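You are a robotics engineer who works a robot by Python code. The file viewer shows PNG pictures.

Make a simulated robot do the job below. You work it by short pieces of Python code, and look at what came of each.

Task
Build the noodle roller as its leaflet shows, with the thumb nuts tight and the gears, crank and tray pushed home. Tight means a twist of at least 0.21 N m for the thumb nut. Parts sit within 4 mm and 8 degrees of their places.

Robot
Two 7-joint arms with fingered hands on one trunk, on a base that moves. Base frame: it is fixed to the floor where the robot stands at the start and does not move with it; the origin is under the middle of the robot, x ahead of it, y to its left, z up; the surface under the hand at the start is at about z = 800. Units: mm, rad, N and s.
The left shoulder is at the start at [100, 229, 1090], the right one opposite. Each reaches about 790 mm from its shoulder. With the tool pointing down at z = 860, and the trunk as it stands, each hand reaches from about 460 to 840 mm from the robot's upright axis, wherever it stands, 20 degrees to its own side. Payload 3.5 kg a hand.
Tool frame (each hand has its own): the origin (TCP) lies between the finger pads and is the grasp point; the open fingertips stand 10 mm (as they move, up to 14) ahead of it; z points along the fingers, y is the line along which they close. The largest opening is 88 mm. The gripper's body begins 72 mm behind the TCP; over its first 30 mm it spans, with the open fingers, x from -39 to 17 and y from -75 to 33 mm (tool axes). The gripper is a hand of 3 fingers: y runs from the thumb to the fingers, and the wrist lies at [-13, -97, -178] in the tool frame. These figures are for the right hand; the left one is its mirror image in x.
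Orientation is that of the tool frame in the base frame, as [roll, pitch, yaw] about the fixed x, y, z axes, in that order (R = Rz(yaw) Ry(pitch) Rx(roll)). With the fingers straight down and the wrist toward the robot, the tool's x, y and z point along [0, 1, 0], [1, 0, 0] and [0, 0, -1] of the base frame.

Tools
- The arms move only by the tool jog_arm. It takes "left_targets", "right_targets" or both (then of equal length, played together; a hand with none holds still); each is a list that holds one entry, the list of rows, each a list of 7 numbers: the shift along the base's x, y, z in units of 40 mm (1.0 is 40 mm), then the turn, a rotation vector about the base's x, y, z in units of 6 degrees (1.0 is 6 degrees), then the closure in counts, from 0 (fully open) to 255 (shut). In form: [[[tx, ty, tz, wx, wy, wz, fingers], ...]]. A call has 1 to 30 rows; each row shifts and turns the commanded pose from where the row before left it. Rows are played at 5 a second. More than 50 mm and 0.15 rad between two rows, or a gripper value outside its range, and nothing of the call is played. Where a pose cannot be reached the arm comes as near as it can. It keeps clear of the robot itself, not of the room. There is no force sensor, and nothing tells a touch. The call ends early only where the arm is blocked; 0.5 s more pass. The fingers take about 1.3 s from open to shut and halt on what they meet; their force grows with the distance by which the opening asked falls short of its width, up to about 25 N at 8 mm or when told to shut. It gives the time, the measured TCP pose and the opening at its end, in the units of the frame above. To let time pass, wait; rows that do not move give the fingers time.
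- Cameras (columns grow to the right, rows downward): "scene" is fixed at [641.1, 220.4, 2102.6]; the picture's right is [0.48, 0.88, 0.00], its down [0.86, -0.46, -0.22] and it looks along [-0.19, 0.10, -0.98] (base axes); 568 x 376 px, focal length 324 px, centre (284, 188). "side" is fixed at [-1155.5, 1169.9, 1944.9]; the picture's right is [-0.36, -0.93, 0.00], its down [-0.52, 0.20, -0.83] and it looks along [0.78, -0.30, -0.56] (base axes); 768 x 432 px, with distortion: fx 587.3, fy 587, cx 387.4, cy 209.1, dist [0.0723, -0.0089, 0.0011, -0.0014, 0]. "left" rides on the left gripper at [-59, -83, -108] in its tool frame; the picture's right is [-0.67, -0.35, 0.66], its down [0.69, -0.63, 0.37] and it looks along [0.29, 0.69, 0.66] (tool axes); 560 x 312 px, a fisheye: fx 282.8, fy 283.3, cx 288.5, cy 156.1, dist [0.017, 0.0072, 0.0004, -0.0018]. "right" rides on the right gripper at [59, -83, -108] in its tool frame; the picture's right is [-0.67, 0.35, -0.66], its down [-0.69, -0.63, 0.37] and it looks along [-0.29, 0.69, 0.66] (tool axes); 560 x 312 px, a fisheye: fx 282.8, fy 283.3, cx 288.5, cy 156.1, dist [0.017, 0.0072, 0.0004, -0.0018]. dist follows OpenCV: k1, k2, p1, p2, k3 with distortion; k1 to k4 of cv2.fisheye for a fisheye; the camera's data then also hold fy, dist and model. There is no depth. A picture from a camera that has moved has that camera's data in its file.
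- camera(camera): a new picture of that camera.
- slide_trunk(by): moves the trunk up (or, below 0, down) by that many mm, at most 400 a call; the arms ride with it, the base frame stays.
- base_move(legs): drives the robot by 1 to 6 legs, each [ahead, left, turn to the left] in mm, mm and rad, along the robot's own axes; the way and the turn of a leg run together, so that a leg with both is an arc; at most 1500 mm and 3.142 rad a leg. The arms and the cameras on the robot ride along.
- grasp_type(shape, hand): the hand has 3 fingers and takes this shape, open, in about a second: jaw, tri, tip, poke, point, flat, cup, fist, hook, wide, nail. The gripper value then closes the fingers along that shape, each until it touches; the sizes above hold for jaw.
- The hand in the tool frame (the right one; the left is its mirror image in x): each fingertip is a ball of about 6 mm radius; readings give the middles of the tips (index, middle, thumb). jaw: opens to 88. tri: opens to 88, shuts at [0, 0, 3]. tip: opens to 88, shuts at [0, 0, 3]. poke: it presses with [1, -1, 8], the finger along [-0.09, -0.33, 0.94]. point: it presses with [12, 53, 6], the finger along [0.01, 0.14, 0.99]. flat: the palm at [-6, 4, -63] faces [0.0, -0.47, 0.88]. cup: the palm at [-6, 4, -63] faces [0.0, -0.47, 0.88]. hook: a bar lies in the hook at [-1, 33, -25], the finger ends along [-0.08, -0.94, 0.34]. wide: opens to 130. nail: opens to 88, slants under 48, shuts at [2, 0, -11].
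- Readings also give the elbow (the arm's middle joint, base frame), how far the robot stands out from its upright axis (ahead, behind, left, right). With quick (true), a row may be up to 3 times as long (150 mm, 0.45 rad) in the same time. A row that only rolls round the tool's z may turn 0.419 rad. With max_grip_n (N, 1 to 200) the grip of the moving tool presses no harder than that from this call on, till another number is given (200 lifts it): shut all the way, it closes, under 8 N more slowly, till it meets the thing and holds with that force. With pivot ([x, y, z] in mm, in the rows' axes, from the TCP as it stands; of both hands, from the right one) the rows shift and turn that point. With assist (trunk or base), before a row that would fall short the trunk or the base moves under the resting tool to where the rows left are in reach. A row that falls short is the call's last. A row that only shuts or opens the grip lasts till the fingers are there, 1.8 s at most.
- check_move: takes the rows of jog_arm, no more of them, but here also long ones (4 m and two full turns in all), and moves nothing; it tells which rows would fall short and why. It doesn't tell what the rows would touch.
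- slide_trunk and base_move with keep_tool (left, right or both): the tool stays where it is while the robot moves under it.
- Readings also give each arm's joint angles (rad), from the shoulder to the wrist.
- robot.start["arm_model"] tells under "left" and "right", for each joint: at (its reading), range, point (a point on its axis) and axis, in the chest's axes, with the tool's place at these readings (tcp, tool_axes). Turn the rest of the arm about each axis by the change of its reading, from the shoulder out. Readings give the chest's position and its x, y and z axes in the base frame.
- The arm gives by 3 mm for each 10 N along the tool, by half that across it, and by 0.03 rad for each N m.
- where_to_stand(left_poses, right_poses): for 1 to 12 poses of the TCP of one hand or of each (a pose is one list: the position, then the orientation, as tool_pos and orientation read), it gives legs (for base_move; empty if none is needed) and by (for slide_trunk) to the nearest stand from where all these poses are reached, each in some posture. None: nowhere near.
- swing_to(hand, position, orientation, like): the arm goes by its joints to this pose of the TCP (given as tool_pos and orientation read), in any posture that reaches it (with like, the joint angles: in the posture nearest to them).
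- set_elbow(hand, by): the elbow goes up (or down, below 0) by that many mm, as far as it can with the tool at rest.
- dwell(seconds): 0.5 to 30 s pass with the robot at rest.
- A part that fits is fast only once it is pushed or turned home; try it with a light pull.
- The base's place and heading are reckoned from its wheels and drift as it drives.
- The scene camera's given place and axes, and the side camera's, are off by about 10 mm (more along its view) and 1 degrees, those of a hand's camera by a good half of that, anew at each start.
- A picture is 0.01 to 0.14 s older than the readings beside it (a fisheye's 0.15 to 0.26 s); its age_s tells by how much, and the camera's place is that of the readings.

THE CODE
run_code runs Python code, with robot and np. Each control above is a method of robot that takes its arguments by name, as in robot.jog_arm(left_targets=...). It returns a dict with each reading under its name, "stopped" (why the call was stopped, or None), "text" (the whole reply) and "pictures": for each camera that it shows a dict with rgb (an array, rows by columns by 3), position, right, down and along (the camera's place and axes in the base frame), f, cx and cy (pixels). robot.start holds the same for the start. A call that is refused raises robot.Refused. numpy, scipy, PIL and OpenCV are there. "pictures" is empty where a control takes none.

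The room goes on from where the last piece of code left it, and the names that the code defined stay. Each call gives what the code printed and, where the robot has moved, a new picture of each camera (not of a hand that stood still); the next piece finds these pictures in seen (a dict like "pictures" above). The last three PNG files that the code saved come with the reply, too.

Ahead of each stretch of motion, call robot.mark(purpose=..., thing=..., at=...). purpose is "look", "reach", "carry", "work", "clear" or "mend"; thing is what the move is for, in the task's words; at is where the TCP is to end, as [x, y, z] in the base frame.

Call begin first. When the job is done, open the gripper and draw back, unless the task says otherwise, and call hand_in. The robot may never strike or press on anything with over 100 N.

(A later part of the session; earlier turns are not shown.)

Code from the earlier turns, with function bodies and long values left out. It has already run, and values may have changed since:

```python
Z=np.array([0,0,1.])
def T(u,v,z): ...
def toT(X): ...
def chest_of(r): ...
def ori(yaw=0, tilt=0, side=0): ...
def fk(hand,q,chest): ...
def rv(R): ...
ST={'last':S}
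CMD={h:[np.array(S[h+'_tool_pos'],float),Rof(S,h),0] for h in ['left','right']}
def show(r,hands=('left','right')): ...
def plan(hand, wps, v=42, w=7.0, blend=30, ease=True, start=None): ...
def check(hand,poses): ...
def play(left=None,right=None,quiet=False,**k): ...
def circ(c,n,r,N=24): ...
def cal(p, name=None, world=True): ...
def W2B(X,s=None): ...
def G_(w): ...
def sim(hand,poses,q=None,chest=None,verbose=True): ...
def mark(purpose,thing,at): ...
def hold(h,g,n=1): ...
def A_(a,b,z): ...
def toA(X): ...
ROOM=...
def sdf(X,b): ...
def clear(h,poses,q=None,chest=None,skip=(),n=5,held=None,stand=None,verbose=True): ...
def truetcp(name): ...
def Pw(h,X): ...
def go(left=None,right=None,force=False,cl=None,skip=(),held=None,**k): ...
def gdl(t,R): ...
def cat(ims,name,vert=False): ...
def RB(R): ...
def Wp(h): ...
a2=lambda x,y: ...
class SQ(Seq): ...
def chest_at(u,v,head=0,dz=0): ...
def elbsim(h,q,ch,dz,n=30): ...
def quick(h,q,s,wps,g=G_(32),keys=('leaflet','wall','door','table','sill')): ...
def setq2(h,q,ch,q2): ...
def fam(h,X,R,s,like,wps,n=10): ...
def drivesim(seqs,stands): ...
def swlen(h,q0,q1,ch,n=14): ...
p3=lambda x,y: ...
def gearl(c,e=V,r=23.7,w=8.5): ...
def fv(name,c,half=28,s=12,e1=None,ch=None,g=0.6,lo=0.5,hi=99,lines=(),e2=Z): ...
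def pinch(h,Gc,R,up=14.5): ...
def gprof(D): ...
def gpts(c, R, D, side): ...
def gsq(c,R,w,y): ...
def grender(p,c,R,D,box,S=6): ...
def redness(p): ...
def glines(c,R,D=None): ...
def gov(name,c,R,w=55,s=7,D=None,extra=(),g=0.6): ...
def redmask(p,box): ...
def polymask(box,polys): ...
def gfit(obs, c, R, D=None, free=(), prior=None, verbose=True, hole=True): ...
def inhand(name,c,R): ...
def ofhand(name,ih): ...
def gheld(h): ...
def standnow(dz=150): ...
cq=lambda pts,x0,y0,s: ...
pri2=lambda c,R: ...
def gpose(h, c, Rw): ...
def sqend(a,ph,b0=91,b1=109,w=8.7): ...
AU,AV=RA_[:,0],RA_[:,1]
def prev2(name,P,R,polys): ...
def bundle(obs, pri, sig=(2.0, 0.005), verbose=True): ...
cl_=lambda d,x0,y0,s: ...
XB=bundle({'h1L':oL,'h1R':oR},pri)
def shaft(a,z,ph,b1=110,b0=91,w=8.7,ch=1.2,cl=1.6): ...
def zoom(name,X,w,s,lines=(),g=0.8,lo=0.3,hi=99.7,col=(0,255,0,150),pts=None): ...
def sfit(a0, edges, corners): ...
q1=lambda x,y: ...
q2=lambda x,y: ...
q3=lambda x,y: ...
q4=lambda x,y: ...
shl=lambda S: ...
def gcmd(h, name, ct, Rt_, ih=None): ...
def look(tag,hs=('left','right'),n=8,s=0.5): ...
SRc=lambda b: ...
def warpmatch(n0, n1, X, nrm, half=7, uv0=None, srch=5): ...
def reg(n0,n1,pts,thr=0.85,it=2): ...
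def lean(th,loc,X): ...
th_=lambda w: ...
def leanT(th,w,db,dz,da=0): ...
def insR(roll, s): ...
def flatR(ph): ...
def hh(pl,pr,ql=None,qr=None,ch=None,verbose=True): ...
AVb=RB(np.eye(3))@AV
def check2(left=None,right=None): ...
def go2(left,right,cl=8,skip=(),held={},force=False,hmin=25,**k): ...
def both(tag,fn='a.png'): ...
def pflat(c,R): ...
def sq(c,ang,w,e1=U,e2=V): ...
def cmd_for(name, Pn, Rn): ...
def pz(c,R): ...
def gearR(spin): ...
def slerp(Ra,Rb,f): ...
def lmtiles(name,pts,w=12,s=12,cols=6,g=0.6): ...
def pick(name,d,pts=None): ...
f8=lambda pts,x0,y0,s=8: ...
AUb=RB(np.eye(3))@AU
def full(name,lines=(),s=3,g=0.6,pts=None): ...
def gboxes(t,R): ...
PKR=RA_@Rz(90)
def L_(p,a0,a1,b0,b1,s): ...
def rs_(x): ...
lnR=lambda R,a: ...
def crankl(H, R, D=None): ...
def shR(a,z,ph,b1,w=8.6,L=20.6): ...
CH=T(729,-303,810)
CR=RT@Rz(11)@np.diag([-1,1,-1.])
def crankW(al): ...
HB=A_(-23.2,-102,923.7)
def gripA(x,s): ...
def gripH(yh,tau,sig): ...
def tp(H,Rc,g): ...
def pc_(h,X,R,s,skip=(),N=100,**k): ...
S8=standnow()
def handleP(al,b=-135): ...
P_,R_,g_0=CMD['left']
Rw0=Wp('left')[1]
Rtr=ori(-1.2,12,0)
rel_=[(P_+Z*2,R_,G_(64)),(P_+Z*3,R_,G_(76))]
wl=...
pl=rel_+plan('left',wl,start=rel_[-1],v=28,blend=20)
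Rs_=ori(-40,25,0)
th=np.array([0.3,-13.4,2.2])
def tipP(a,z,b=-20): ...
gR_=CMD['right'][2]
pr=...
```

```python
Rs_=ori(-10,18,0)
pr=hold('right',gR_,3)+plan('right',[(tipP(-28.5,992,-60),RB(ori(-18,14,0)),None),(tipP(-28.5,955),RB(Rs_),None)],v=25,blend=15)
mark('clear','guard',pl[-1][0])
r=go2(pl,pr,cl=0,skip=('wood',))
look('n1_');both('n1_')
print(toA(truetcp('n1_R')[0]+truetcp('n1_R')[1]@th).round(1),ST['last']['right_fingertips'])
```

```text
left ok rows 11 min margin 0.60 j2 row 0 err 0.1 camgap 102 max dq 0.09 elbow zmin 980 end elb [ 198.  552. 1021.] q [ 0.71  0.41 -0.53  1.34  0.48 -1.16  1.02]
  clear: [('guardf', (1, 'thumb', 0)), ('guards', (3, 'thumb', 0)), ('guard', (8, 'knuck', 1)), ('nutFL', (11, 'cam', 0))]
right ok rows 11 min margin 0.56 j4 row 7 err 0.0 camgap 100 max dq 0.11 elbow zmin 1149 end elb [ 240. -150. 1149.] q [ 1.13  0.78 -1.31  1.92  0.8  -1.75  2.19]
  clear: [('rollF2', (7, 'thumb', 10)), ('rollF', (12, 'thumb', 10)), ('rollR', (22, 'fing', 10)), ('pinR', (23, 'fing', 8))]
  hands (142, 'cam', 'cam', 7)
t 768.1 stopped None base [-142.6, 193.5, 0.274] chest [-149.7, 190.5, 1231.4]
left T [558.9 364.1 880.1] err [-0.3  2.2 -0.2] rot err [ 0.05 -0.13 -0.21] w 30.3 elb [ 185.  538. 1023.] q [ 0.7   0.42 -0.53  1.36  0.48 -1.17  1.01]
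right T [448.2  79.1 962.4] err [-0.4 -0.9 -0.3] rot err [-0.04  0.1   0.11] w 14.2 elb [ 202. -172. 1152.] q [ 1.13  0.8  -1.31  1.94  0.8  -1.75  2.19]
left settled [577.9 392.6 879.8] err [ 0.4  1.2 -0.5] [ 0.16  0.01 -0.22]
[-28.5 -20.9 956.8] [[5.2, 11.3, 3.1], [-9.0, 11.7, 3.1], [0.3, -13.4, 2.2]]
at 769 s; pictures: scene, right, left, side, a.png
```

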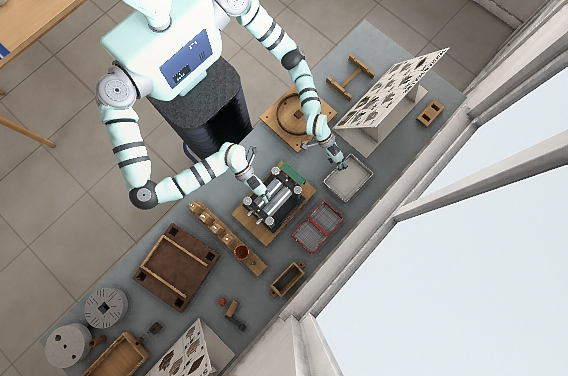

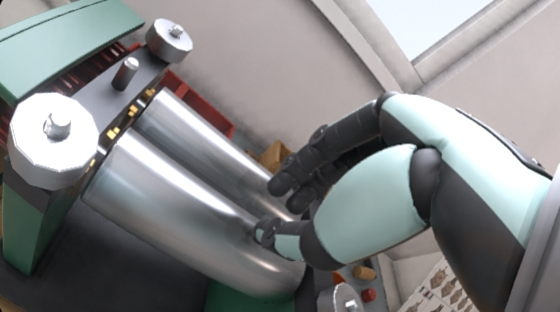

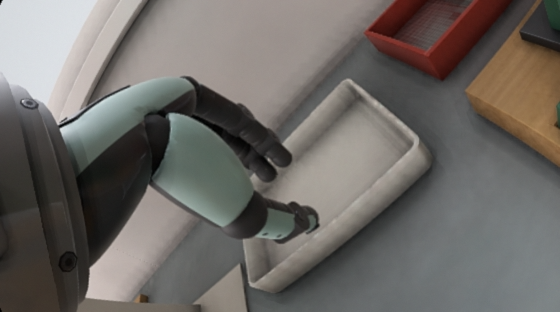

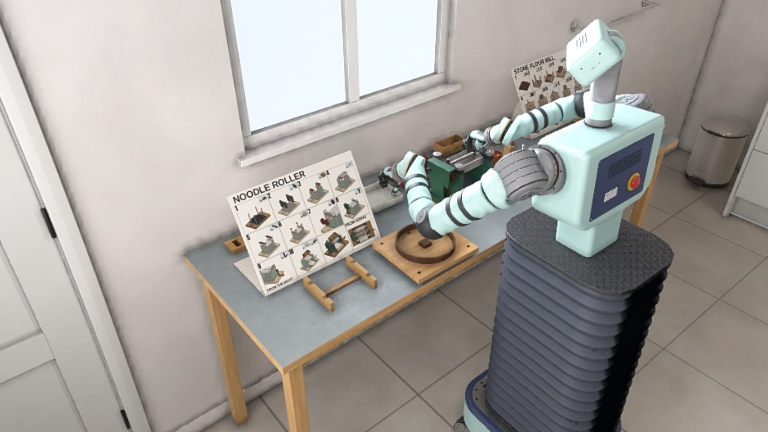

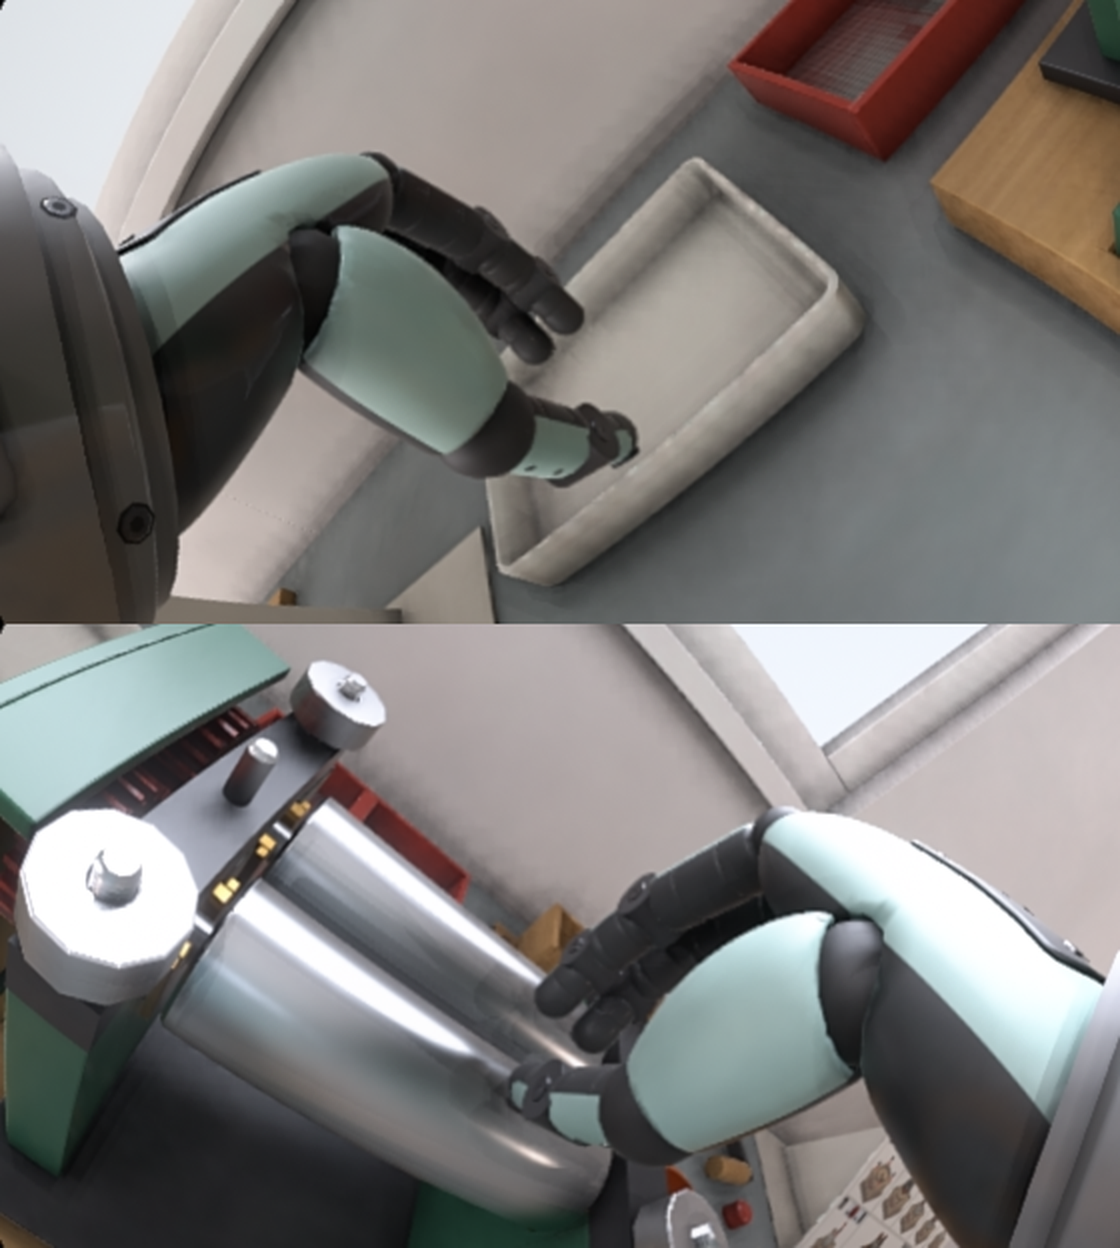

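```python
def rolsilh(name,a,r,b0=-58,b1=58):
    o=cal(name)['position'];c=A_(a,0,923.8);d=o-c;d=d-AV*(d@AV);D=np.linalg.norm(d);e=d/D;f=np.cross(AV,e);ca=r/D;sa=np.sqrt(1-ca*ca)
    return [[c+r*(e*ca+s*f*sa)+AV*b for b in np.linspace(b0,b1,6)] for s in(1,-1)]+[circ(c+AV*b1,AV,r,36)]
full('n1_R',rolsilh('n1_R',-23.2,21)+rolsilh('n1_R',23.2,21)+gdl(A_(-0.7,127.05,812.5),PKR),pts={k:XB[k] for k in('ArFL','ArBL','pinL')}).save('a.png')
```

```text
at 769 s; pictures: a.png
```

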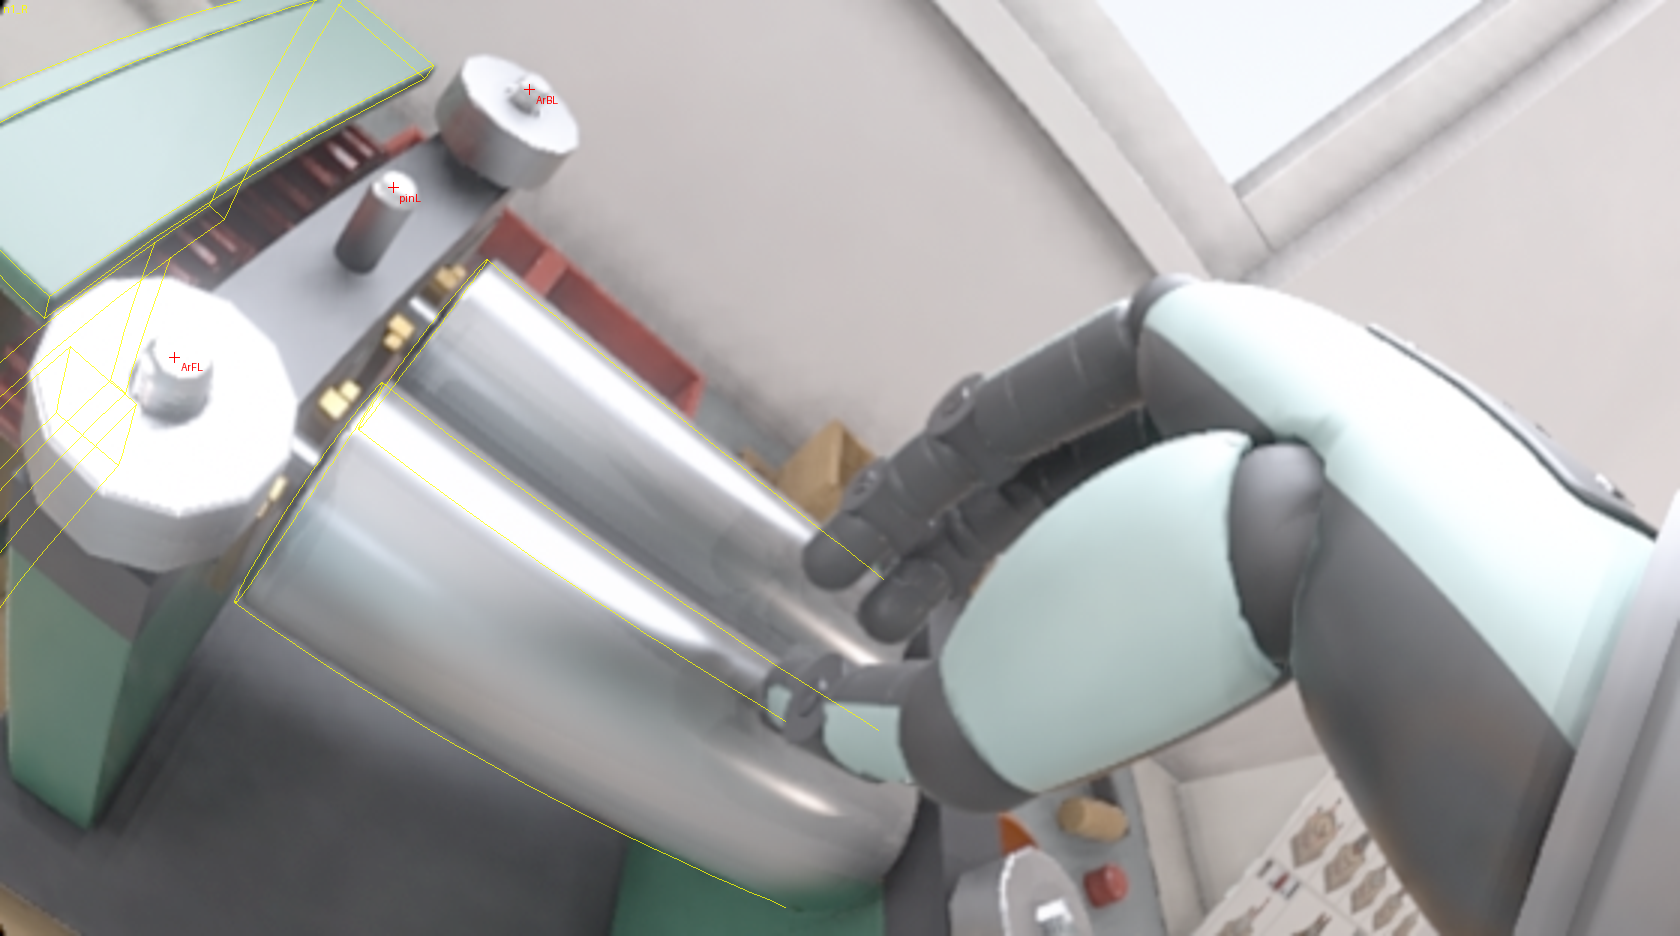

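```python
P_,R_,g_0=CMD['right'];P0s=P_.copy()
ps=[(P_-Z*5,R_,g_0),(P_-Z*8.8,R_,g_0),(P_-Z*8.8+AUb*3.5,R_,g_0),(P_-Z*8.6+AUb*7.3,R_,g_0),(P_-Z*8.8+AUb*10.8,R_,g_0)]
mark('work','front roller (turn its square to suit the crank)',ps[-1][0])
r=play(right=ps);look('n2_',('right',))
print(toA(truetcp('n2_R')[0]+truetcp('n2_R')[1]@th).round(1),ST['last']['right_fingertips'])
cat([fv(n,A_(0,92,946),40,10,e1=AU,e2=AV) for n in('n1_R','n2_R')],'a.png')
```

```text
t 770.1 stopped None base [-142.6, 193.5, 0.274] chest [-149.6, 190.8, 1231.3]
right T [459.6  76.4 953.8] err [ 0.2 -3.4 -0.1] rot err [-0.15  0.12  0.11] w 10.8 elb [ 204. -166. 1148.] q [ 1.12  0.78 -1.31  1.89  0.76 -1.7   2.16]
right settled [487.1 101.4 954.8] err [-0.2 -4.6  0.9] [-0.11  0.19  0.28]
[-18.3 -22.7 948.6] [[5.2, 11.3, 3.1], [-9.0, 11.7, 3.1], [0.2, -14.4, 3.4]]
at 771 s; pictures: scene, right, side, a.png
```

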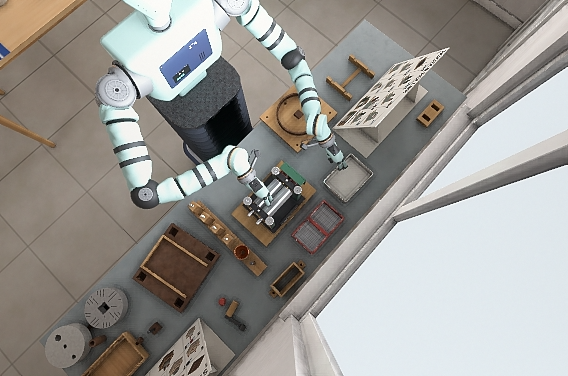

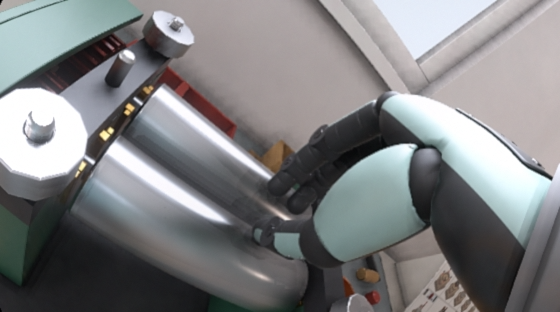

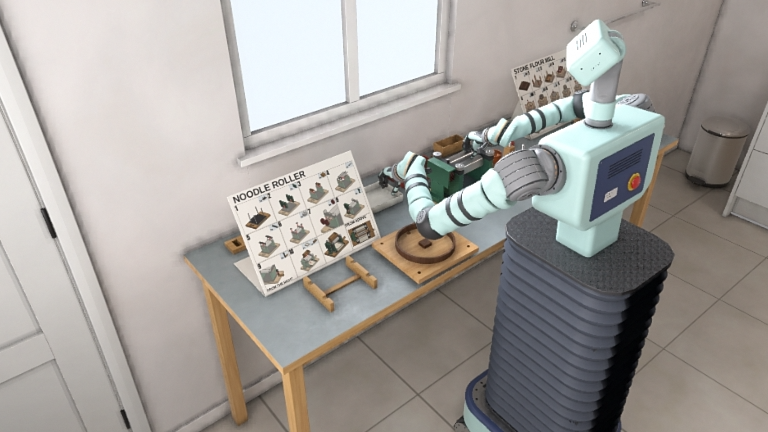

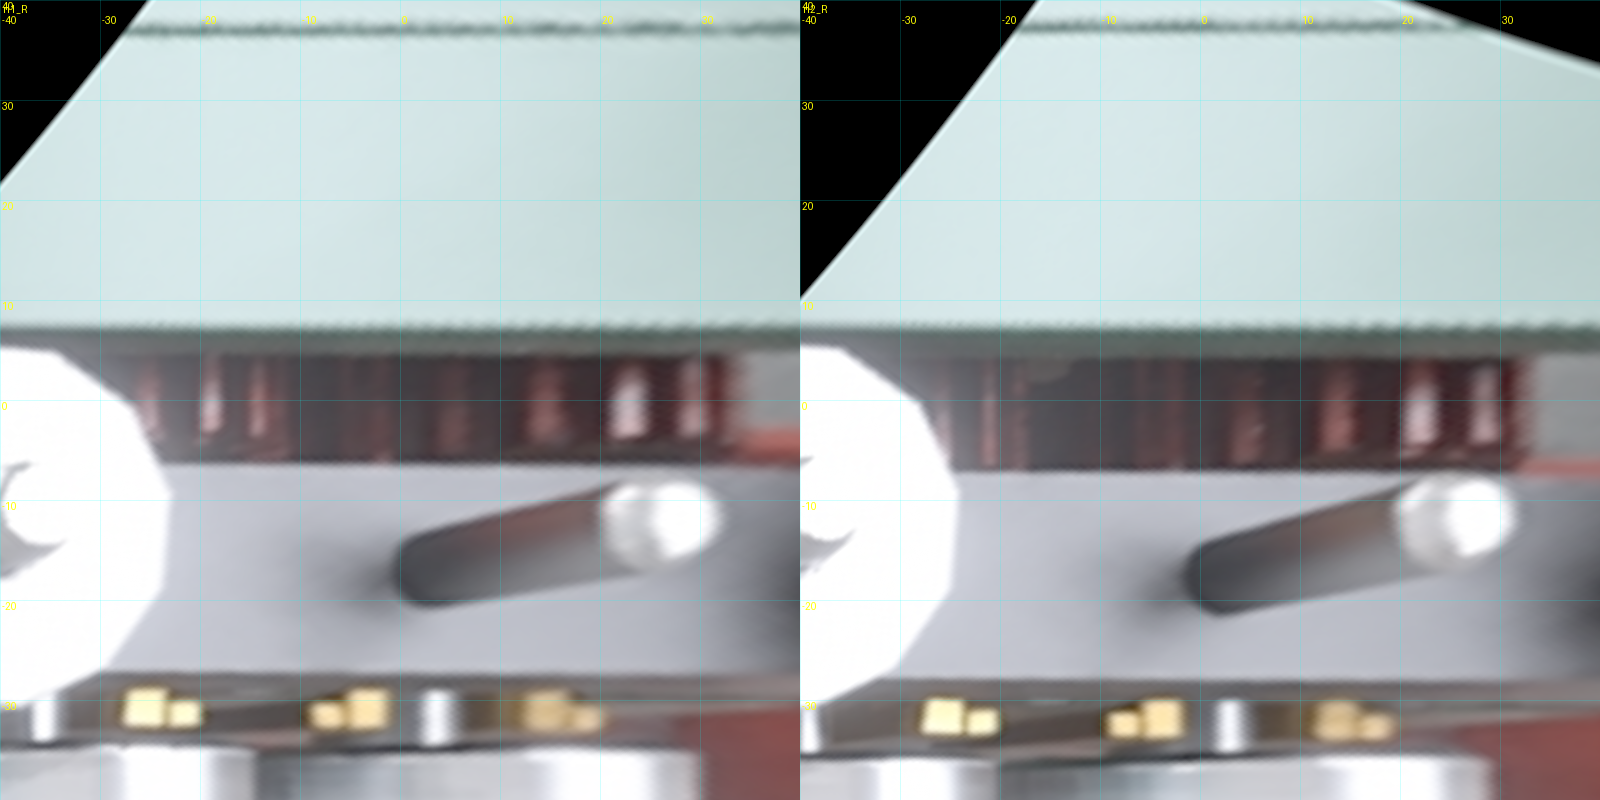

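```python
P_,R_,g_0=CMD['right'];Pq=P0s+AUb*(19.8+28.5)
ps=[(P_+Z*7+AUb*1,R_,g_0),(P_+Z*11+AUb*18,R_,g_0),(Pq-Z*2,R_,g_0),(Pq-Z*9.5,R_,g_0),(Pq-Z*9.5+AUb*3.4,R_,g_0),(Pq-Z*9.5+AUb*6.8,R_,g_0)]
mark('work','rear roller (turn it square)',ps[-1][0])
r=go(right=ps,skip=('rollF','rollF2','rollR','rollR2'),cl=5)
P_=CMD['right'][0]
pr=[(P_+Z*8,R_,g_0)]+plan('right',[(P_+Z*40-AVb*15,None,None),(Pw('right',T(497,-112,1003)),RB(ori(-14,5,0)),G_(24))],start=(P_+Z*8,R_,g_0),v=30,blend=20)
mark('reach','crank',pr[-1][0])
r=go(right=pr,skip=('rollF','rollF2','rollR','rollR2'),cl=10)
look('n3_',('right',));full('n3_R',shR(-23.2,923.7,15,-112)+shR(23.2,923.9,0,-112)).save('a.png')
```

```text
right ok rows 6 min margin 0.64 j4 row 0 err 0.0 camgap 100 max dq 0.09 elbow zmin 1150 end elb [ 253. -129. 1153.] q [ 1.17  0.71 -1.32  1.68  0.74 -1.54  2.05]
  clear: [('nutBR', (22, 'fing', 5)), ('capR', (28, 'fing', 5)), ('rod54-74', (31, 'fing', 5)), ('frameR', (33, 'fing', 3))]
t 772.3 stopped None base [-142.5, 193.5, 0.274] chest [-149.0, 192.4, 1229.4]
right T [503.5  77.2 955.6] err [-0.1 -1.6  2.4] rot err [-0.13  0.24  0.11] w 13.1 elb [ 216. -154. 1153.] q [ 1.18  0.74 -1.31  1.7   0.75 -1.55  2.05]
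right ok rows 11 min margin 0.65 j4 row 6 err 0.1 camgap 100 max dq 0.08 elbow zmin 1156 end elb [ 156. -256. 1238.] q [ 1.14  1.33 -1.23  1.82  1.15 -1.17  1.57]
  clear: [('nutBR', (21, 'fing', 1)), ('rod54-74', (23, 'fing', 3)), ('pinR', (26, 'thumb', 3)), ('capR', (31, 'fing', 0))]
t 775.9 stopped None base [-142.6, 193.5, 0.274] chest [-150.3, 190.0, 1229.8]
right T [ 458.5 -138.9 1005.1] err [-3.  -2.5  0.6] rot err [-0.09 -0.11 -0.07] w 23.4 elb [ 109. -273. 1240.] q [ 1.14  1.34 -1.21  1.83  1.15 -1.19  1.58]
right settled [ 495.2 -113.1 1005.8] err [-1.4 -3.1  1.3] [-0.2   0.01 -0.12]
at 776 s; pictures: scene, right, side, a.png
```

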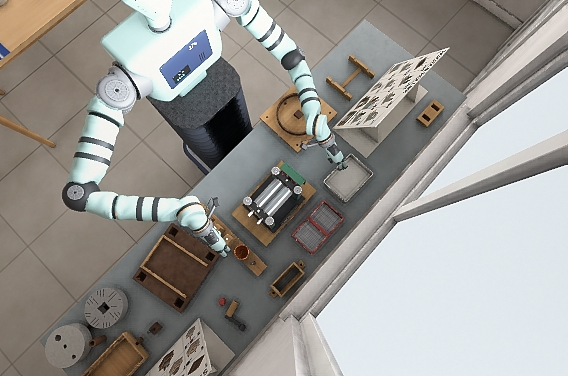

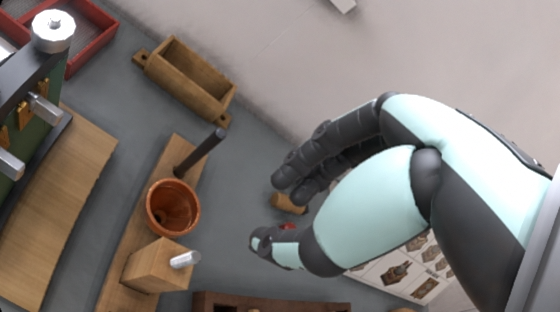

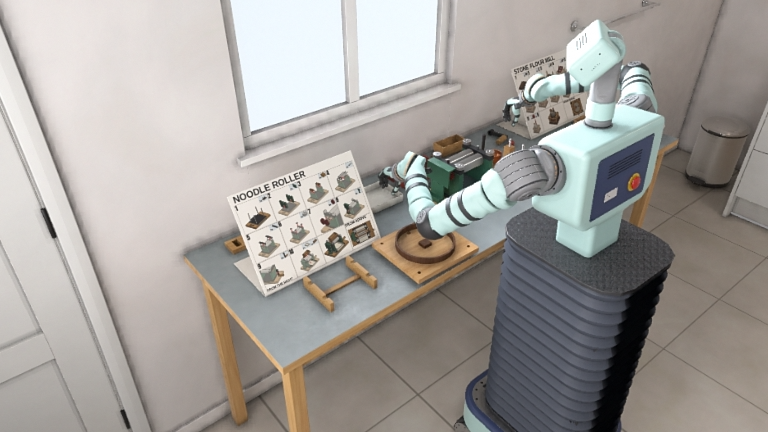

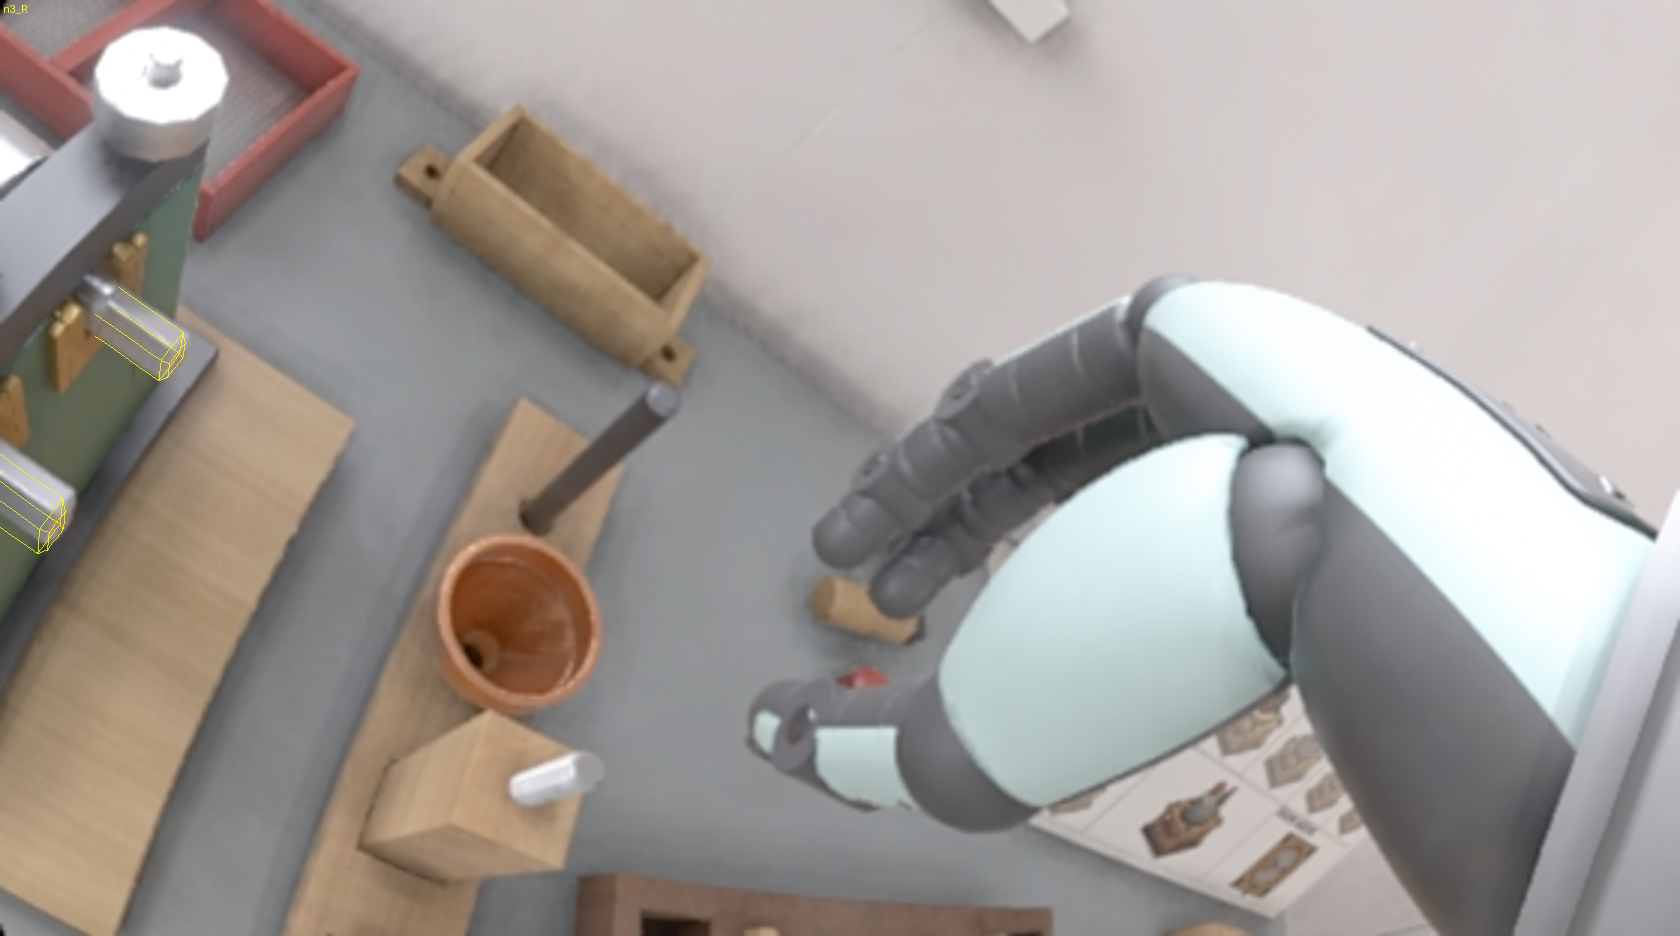

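```python
def across(name,a,b0,b1,half=10,s=30):
    # view along the line of sight, square to the shaft: profile across the shaft
    p=cal(name);c=A_(a,(b0+b1)/2,923.8);d=p['position']-c;d-=AV*(d@AV);e=d/np.linalg.norm(d);f=np.cross(AV,e)
    print(name,a,'camera at',np.degrees(np.arctan2(e@AU,e[2])).round(1),'deg from the top (rear +); f.AU',(f@AU).round(2))
    return fv(name,c,half+4,s-4,e1=f,e2=AV,g=0.9)
cat([across('n3_R',-23.2,-95,-112),across('n3_R',23.2,-95,-112)],'a.png')
cat([fv('n3_R',A_(a,-111.5,923.8),9,40,e1=AU,g=0.9) for a in(-23.2,23.2)],'b.png')
```

```text
n3_R -23.2 camera at -15.3 deg from the top (rear +); f.AU 0.96
n3_R 23.2 camera at -28.1 deg from the top (rear +); f.AU 0.88
at 776 s; pictures: a.png, b.png
```

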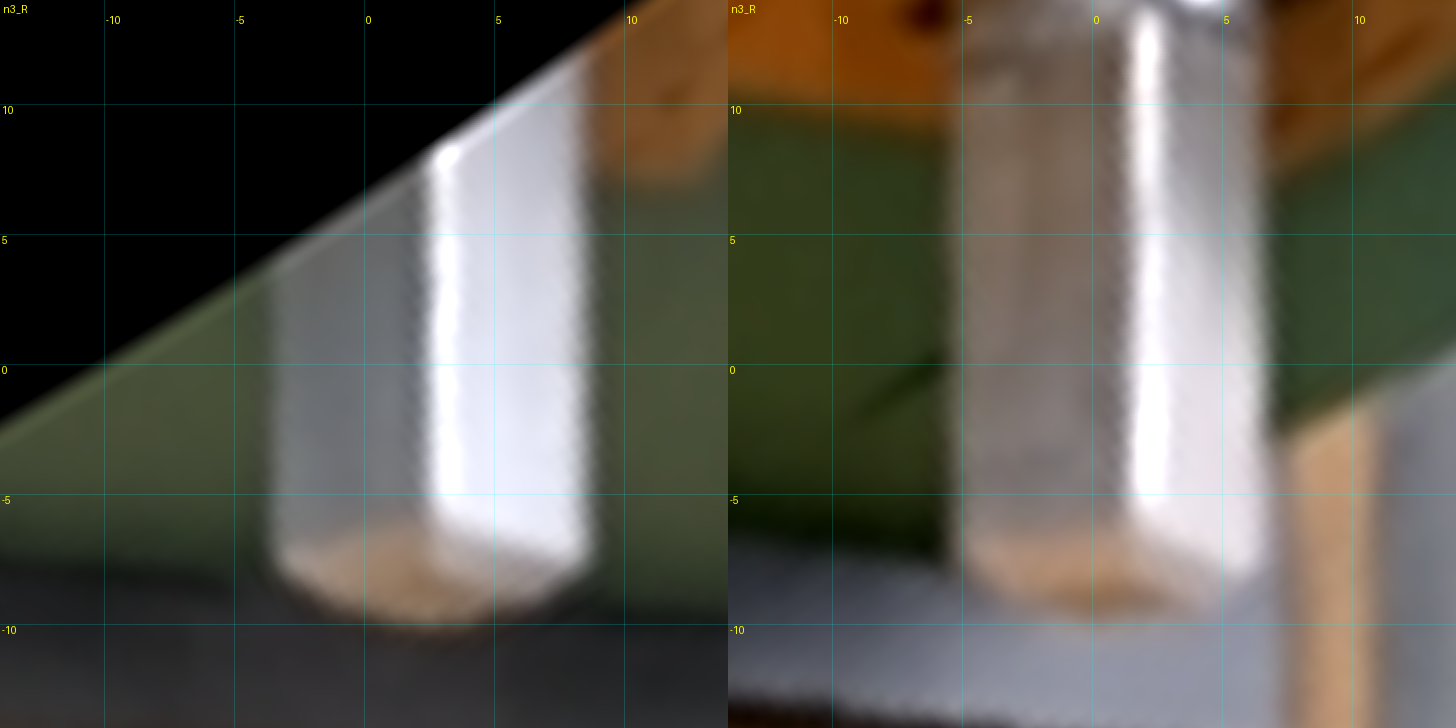

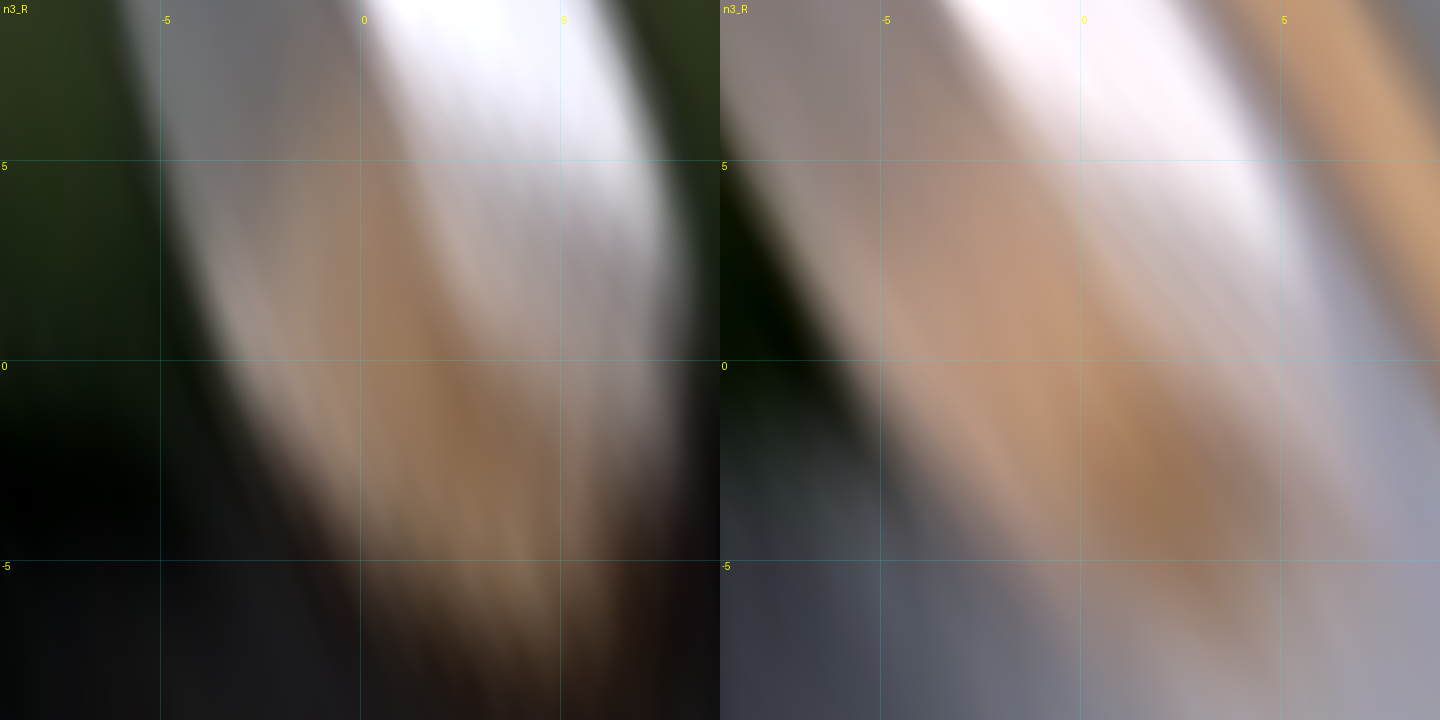

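```python
S8=standnow();SL=(S8[0],S8[1],S8[2],10)
def cpts(D=None):
    return np.vstack([np.linspace(L[i],L[i+1],3) for L in map(np.array,crankl(np.zeros(3),np.eye(3),D)) for i in range(0,len(L)-1,2 if len(L)>10 else 1)])
ol=SQ('left',ST['last']['left_joint angles'],S8,G_(30)).move(SL,True)
o=SQ('right',ST['last']['right_joint angles'],S8,G_(24)).move(SL,True)
gA=gripA(37,42);Pk,Rk=tp(CH,CR,gA);R0r=o.R.copy()
o.jog([(T(585,-215,975),slerp(R0r,Rk,0.55),None),(Pk-Rk[:,2]*30+Z*22,Rk,None)],v=36)
o.jog([(Pk,None,None)],v=15,skip=('table','crank'));qk=o.q.copy()
Pp,Rp=tp(HB,crankW(-34),gA);print(np.degrees(np.linalg.norm(rv(Rp@Rk.T))),toT(Pp).round(0))
for mid in (ori(0,20,0),ori(5,25,10),ori(10,10,10)):
    o2=SQ('right',qk,SL,G_(9));o2.jog([(Pk+Z*40,None,None),(T(640,-240,950),slerp(Rk,mid,0.5),None),(T(560,-140,1020),mid,None),(Pp-AV*50+Z*25,slerp(mid,Rp,0.9),None),(Pp-AV*28,Rp,None)],v=36,skip=('table','crank'))
    hp=(cpts()-gA[0])@gA[1]
    print(sorted([(round(min(sdf(hp@r[2].T+r[1],b).min() for r in o2.recs[2:])),k) for k,b in ROOM.items() if k not in('crank',)])[:4])
o2.jog([(Pp,None,None)]);o2.jog([tp(HB,crankW(-10),gA)])
```

```text
left move n 14 marg (0.68, 4) err 0.0 cg 102 self 82 [('ring', (-33, 'upper', 13)), ('mill', (-9, 'upper', 13)), ('table', (24, 'upper', 13))] q [ 0.9   0.46 -0.28  1.84  0.83 -1.88  1.17] elb [263. 556. 874.] tcp [577. 387. 882.]
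right move n 14 marg (0.49, 4) err 0.0 cg 100 self 145 [('postpins', (47, 'thumb', 0)), ('posts', (70, 'thumb', 0)), ('rackpin', (118, 'fing', 0))] q [ 1.49  1.65 -1.02  2.03  1.63 -1.48  1.51] elb [ 153. -275. 1152.] tcp [ 493. -117. 1007.]
right jog n 12 marg (0.51, 4) err 0.0 cg 100 self 131 [('leaf2', (23, 'knuck', 11)), ('crank', (24, 'fing', 11)), ('table', (43, 'fing', 11))] q [ 1.22  1.16 -1.07  0.96  0.95 -0.89  2.34] elb [ 246. -225. 1035.] tcp [ 672. -314.  857.]
right jog n 5 marg (0.66, 4) err 0.0 cg 100 self 121 [('leaf2', (23, 'knuck', 0)), ('redcap', (31, 'palm', 4)), ('millbase', (35, 'wrist', 4))] q [ 1.24  0.99 -1.1   0.69  0.9  -0.74  2.25] elb [ 273. -189. 1009.] tcp [ 691. -310.  813.]
170.9251434237346 [490.  25. 957.]
right jog n 27 marg (0.39, 5) err 0.0 cg 92 self 123 [('pinR', (24, 'fing', 26)), ('capR', (26, 'fing', 26)), ('nutFR', (26, 'fing', 26))] q [ 1.45  1.4  -1.06  1.72  2.47 -1.27 -0.77] elb [ 216. -250. 1115.] tcp [491.  -3. 957.]
[(34, 'capR'), (35, 'frameR'), (35, 'nutFR'), (35, 'posts')]
right jog n 27 marg (0.36, 5) err 0.0 cg 93 self 123 [('pinR', (24, 'fing', 26)), ('capR', (26, 'fing', 26)), ('nutFR', (26, 'fing', 26))] q [ 1.47  1.4  -1.08  1.72  2.48 -1.26 -0.78] elb [ 216. -249. 1117.] tcp [491.  -3. 957.]
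[(34, 'capR'), (35, 'frameR'), (35, 'nutFR'), (38, 'posts')]
right jog n 27 marg (0.42, 5) err 0.1 cg 89 self 123 [('pinR', (24, 'fing', 26)), ('capR', (26, 'fing', 26)), ('nutFR', (26, 'fing', 26))] q [ 1.32  1.35 -0.86  1.71  2.42 -1.37 -0.68] elb [ 219. -250. 1091.] tcp [491.  -3. 957.]
[(34, 'capR'), (35, 'frameR'), (35, 'nutFR'), (36, 'postpins')]
right jog n 1 marg (0.51, 5) err 0.0 cg 91 self 136 [('pinR', (2, 'fing', 0)), ('capR', (4, 'fing', 0)), ('frameR', (16, 'fing', 0))] q [ 1.36  1.3  -0.88  1.74  2.36 -1.34 -0.61] elb [ 232. -240. 1089.] tcp [490.  25. 957.]
right jog n 5 marg (0.41, 4) err 0.0 cg 93 self 138 [('pinR', (2, 'fing', 0)), ('capR', (4, 'fing', 0)), ('nutFR', (5, 'fing', 4))] q [ 1.12  1.49 -0.74  2.11  1.9  -0.86 -0.71] elb [ 173. -275. 1091.] tcp [475.  24. 962.]
at 776 s; pictures: none, as the robot has not moved
```

```python
ch8=chest_at(*S8)
for dzE in (80,110,140,170):
    q=elbsim('left',ST['last']['left_joint angles'],ch8,dzE);print(dzE,q.round(2),toT(fk('left',q,ch8)[2][3]).round(0))
    ol=SQ('left',q,S8,G_(30)).move(SL,True)
```

```text
80 [ 0.96  0.68 -1.09  1.37  0.63 -1.05  1.46] [ 241.  595. 1099.]
left move n 14 marg (0.66, 4) err 0.0 cg 102 self 119 [('tray', (51, 'thumb', 0)), ('guard', (59, 'cam', 0)), ('guardl', (59, 'cam', 0))] q [ 1.22  0.94 -0.89  1.85  1.04 -1.56  1.58] elb [ 292.  644. 1002.] tcp [577. 387. 882.]
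110 [ 1.08  0.73 -1.3   1.38  0.66 -0.99  1.6 ] [ 255.  597. 1129.]
left move n 14 marg (0.65, 4) err 0.0 cg 102 self 122 [('tray', (51, 'thumb', 0)), ('guard', (59, 'cam', 0)), ('guardl', (59, 'cam', 0))] q [ 1.38  1.03 -1.12  1.86  1.05 -1.44  1.68] elb [ 298.  650. 1046.] tcp [577. 387. 882.]
140 [ 1.21  0.75 -1.5   1.38  0.67 -0.93  1.74] [ 268.  592. 1159.]
left move n 14 marg (0.65, 4) err 0.0 cg 102 self 121 [('tray', (51, 'thumb', 0)), ('guard', (59, 'cam', 0)), ('guardl', (59, 'cam', 0))] q [ 1.56  1.08 -1.36  1.87  1.06 -1.32  1.77] elb [ 303.  647. 1087.] tcp [577. 387. 882.]
170 [ 1.34  0.75 -1.72  1.38  0.68 -0.86  1.9 ] [ 281.  581. 1189.]
left move n 14 marg (0.65, 4) err 0.0 cg 102 self 118 [('tray', (51, 'thumb', 0)), ('guard', (59, 'cam', 0)), ('guardl', (59, 'cam', 0))] q [ 1.75  1.09 -1.63  1.87  1.05 -1.19  1.87] elb [ 307.  637. 1128.] tcp [577. 387. 882.]
at 776 s; pictures: none, as the robot has not moved
```

```python
mark('reach','crank',Pw('right',Pk))
r=robot.set_elbow(hand='left',by=100);ST['last']=r;show(r)
ol=SQ('left',r['left_joint angles'],S8,G_(30)).move(SL,True)
assert toT(ol.pts[3])[2]>980
r=robot.slide_trunk(by=-140,keep_tool='both');ST['last']=r;show(r);print(r['text'][:300] if r['stopped'] else '')
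print(np.round(chest_of(r)[0],1),np.round(W2B(chest_at(*SL)[0]),1),r['chest axes'],r['trunk travel left (down, up)'])
```

```text
t 777.6 stopped None base [-142.6, 193.5, 0.274] chest [-151.2, 190.0, 1229.9]
left T [559.4 360.5 879.5] err [ 0.1 -1.4 -0.8] rot err [ 0.05 -0.13 -0.09] w 30.3 elb [ 234.  582. 1117.] q [ 1.02  0.71 -1.2   1.37  0.64 -1.02  1.53]
right T [ 458.5 -138.7 1004.8] err [-2.9 -2.3  0.3] rot err [-0.09 -0.11 -0.07] w 23.4 elb [ 111. -272. 1240.] q [ 1.13  1.34 -1.22  1.83  1.15 -1.19  1.58]
left move n 14 marg (0.66, 4) err 0.0 cg 102 self 121 [('tray', (49, 'thumb', 0)), ('guard', (59, 'cam', 0)), ('guardl', (59, 'cam', 0))] q [ 1.29  0.99 -1.01  1.86  1.04 -1.49  1.64] elb [ 296.  648. 1024.] tcp [577. 387. 880.]
t 780.4 stopped None base [-142.7, 193.5, 0.274] chest [-105.4, 204.0, 1086.7]
left T [560.6 362.4 880.8] err [1.3 0.5 0.5] rot err [ 0.05 -0.13 -0.21] w 30.3 elb [ 280.  631. 1036.] q [ 1.28  1.   -1.03  1.84  1.02 -1.45  1.63]
right T [ 458.  -138.4 1007.1] err [-3.4 -2.   2.6] rot err [-0.09 -0.11 -0.07] w 23.7 elb [ 109. -286. 1162.] q [ 1.49  1.63 -1.06  2.03  1.6  -1.46  1.53]

[-105.4  204.  1086.7] [-100.4  205.4 1077.9] [[0.9397, 0.2631, -0.2187], [-0.2695, 0.963, 0.0005], [0.2107, 0.0585, 0.9758]] [-165.0, 289.0]
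at 780 s; pictures: scene, side
```

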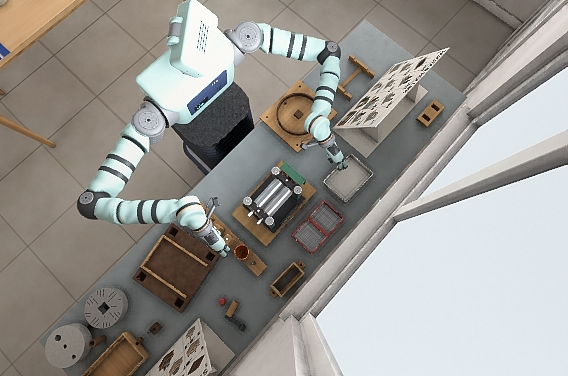

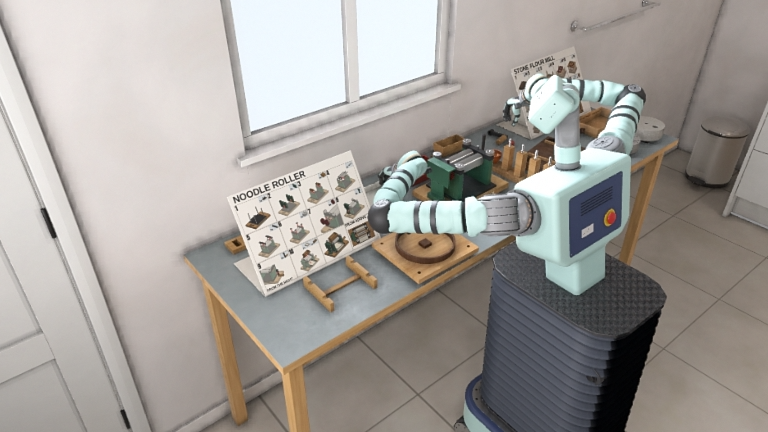

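```python
R0r=Wp('right')[1]
hov=Pk-Rk[:,2]*28+Z*20
pr=plan('right',[(Pw('right',T(585,-215,975)),RB(slerp(R0r,Rk,0.55)),None),(Pw('right',hov),RB(Rk),G_(26))],v=34)
pd=plan('right',[(Pw('right',Pk),None,None)],start=pr[-1],v=15)
sim('right',pr+pd);clear('right',pr+pd,skip=('table','crank'),n=6);print(check('right',pr+pd).split('\n')[0])
mark('reach','crank',pr[-1][0])
r=go(right=pr,cl=12)
look('p1',('right',));full('p1R',crankl(CH,CR)).save('a.png')
```

```text
right ok rows 17 min margin 0.53 j4 row 0 err 0.1 camgap 100 max dq 0.18 elbow zmin 1014 end elb [ 276. -177. 1014.] q [ 1.25  0.93 -1.12  0.61  0.91 -0.7   2.21]
  clear: [('leaf2', (25, 'knuck', 12)), ('redcap', (33, 'thumb', 16)), ('millbase', (36, 'wrist', 16)), ('leaf2foot', (37, 'fing', 16)), ('postpins', (43, 'thumb', 0)), ('posts', (57, 'upper', 16))]
every row is in reach
right ok rows 13 min margin 0.53 j4 row 0 err 0.0 camgap 100 max dq 0.18 elbow zmin 1038 end elb [ 248. -216. 1038.] q [ 1.22  1.11 -1.09  0.9   0.93 -0.86  2.33]
  clear: [('crank', (22, 'fing', 12)), ('leaf2', (25, 'knuck', 12)), ('table', (41, 'fing', 12)), ('postpins', (43, 'thumb', 0))]
t 783.5 stopped None base [-142.6, 193.5, 0.274] chest [-102.7, 204.6, 1083.3]
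right T [ 628.2 -346.4  856.5] err [-2.4 -2.3  1.3] rot err [0.23 0.33 0.15] w 25.8 elb [ 201. -244. 1044.] q [ 1.22  1.16 -1.09  0.97  0.95 -0.88  2.34]
right settled [ 670.3 -314.9  857.1] err [-2.3 -3.   1.9] [-0.09  0.27  0.18]
at 784 s; pictures: scene, right, side, a.png
```

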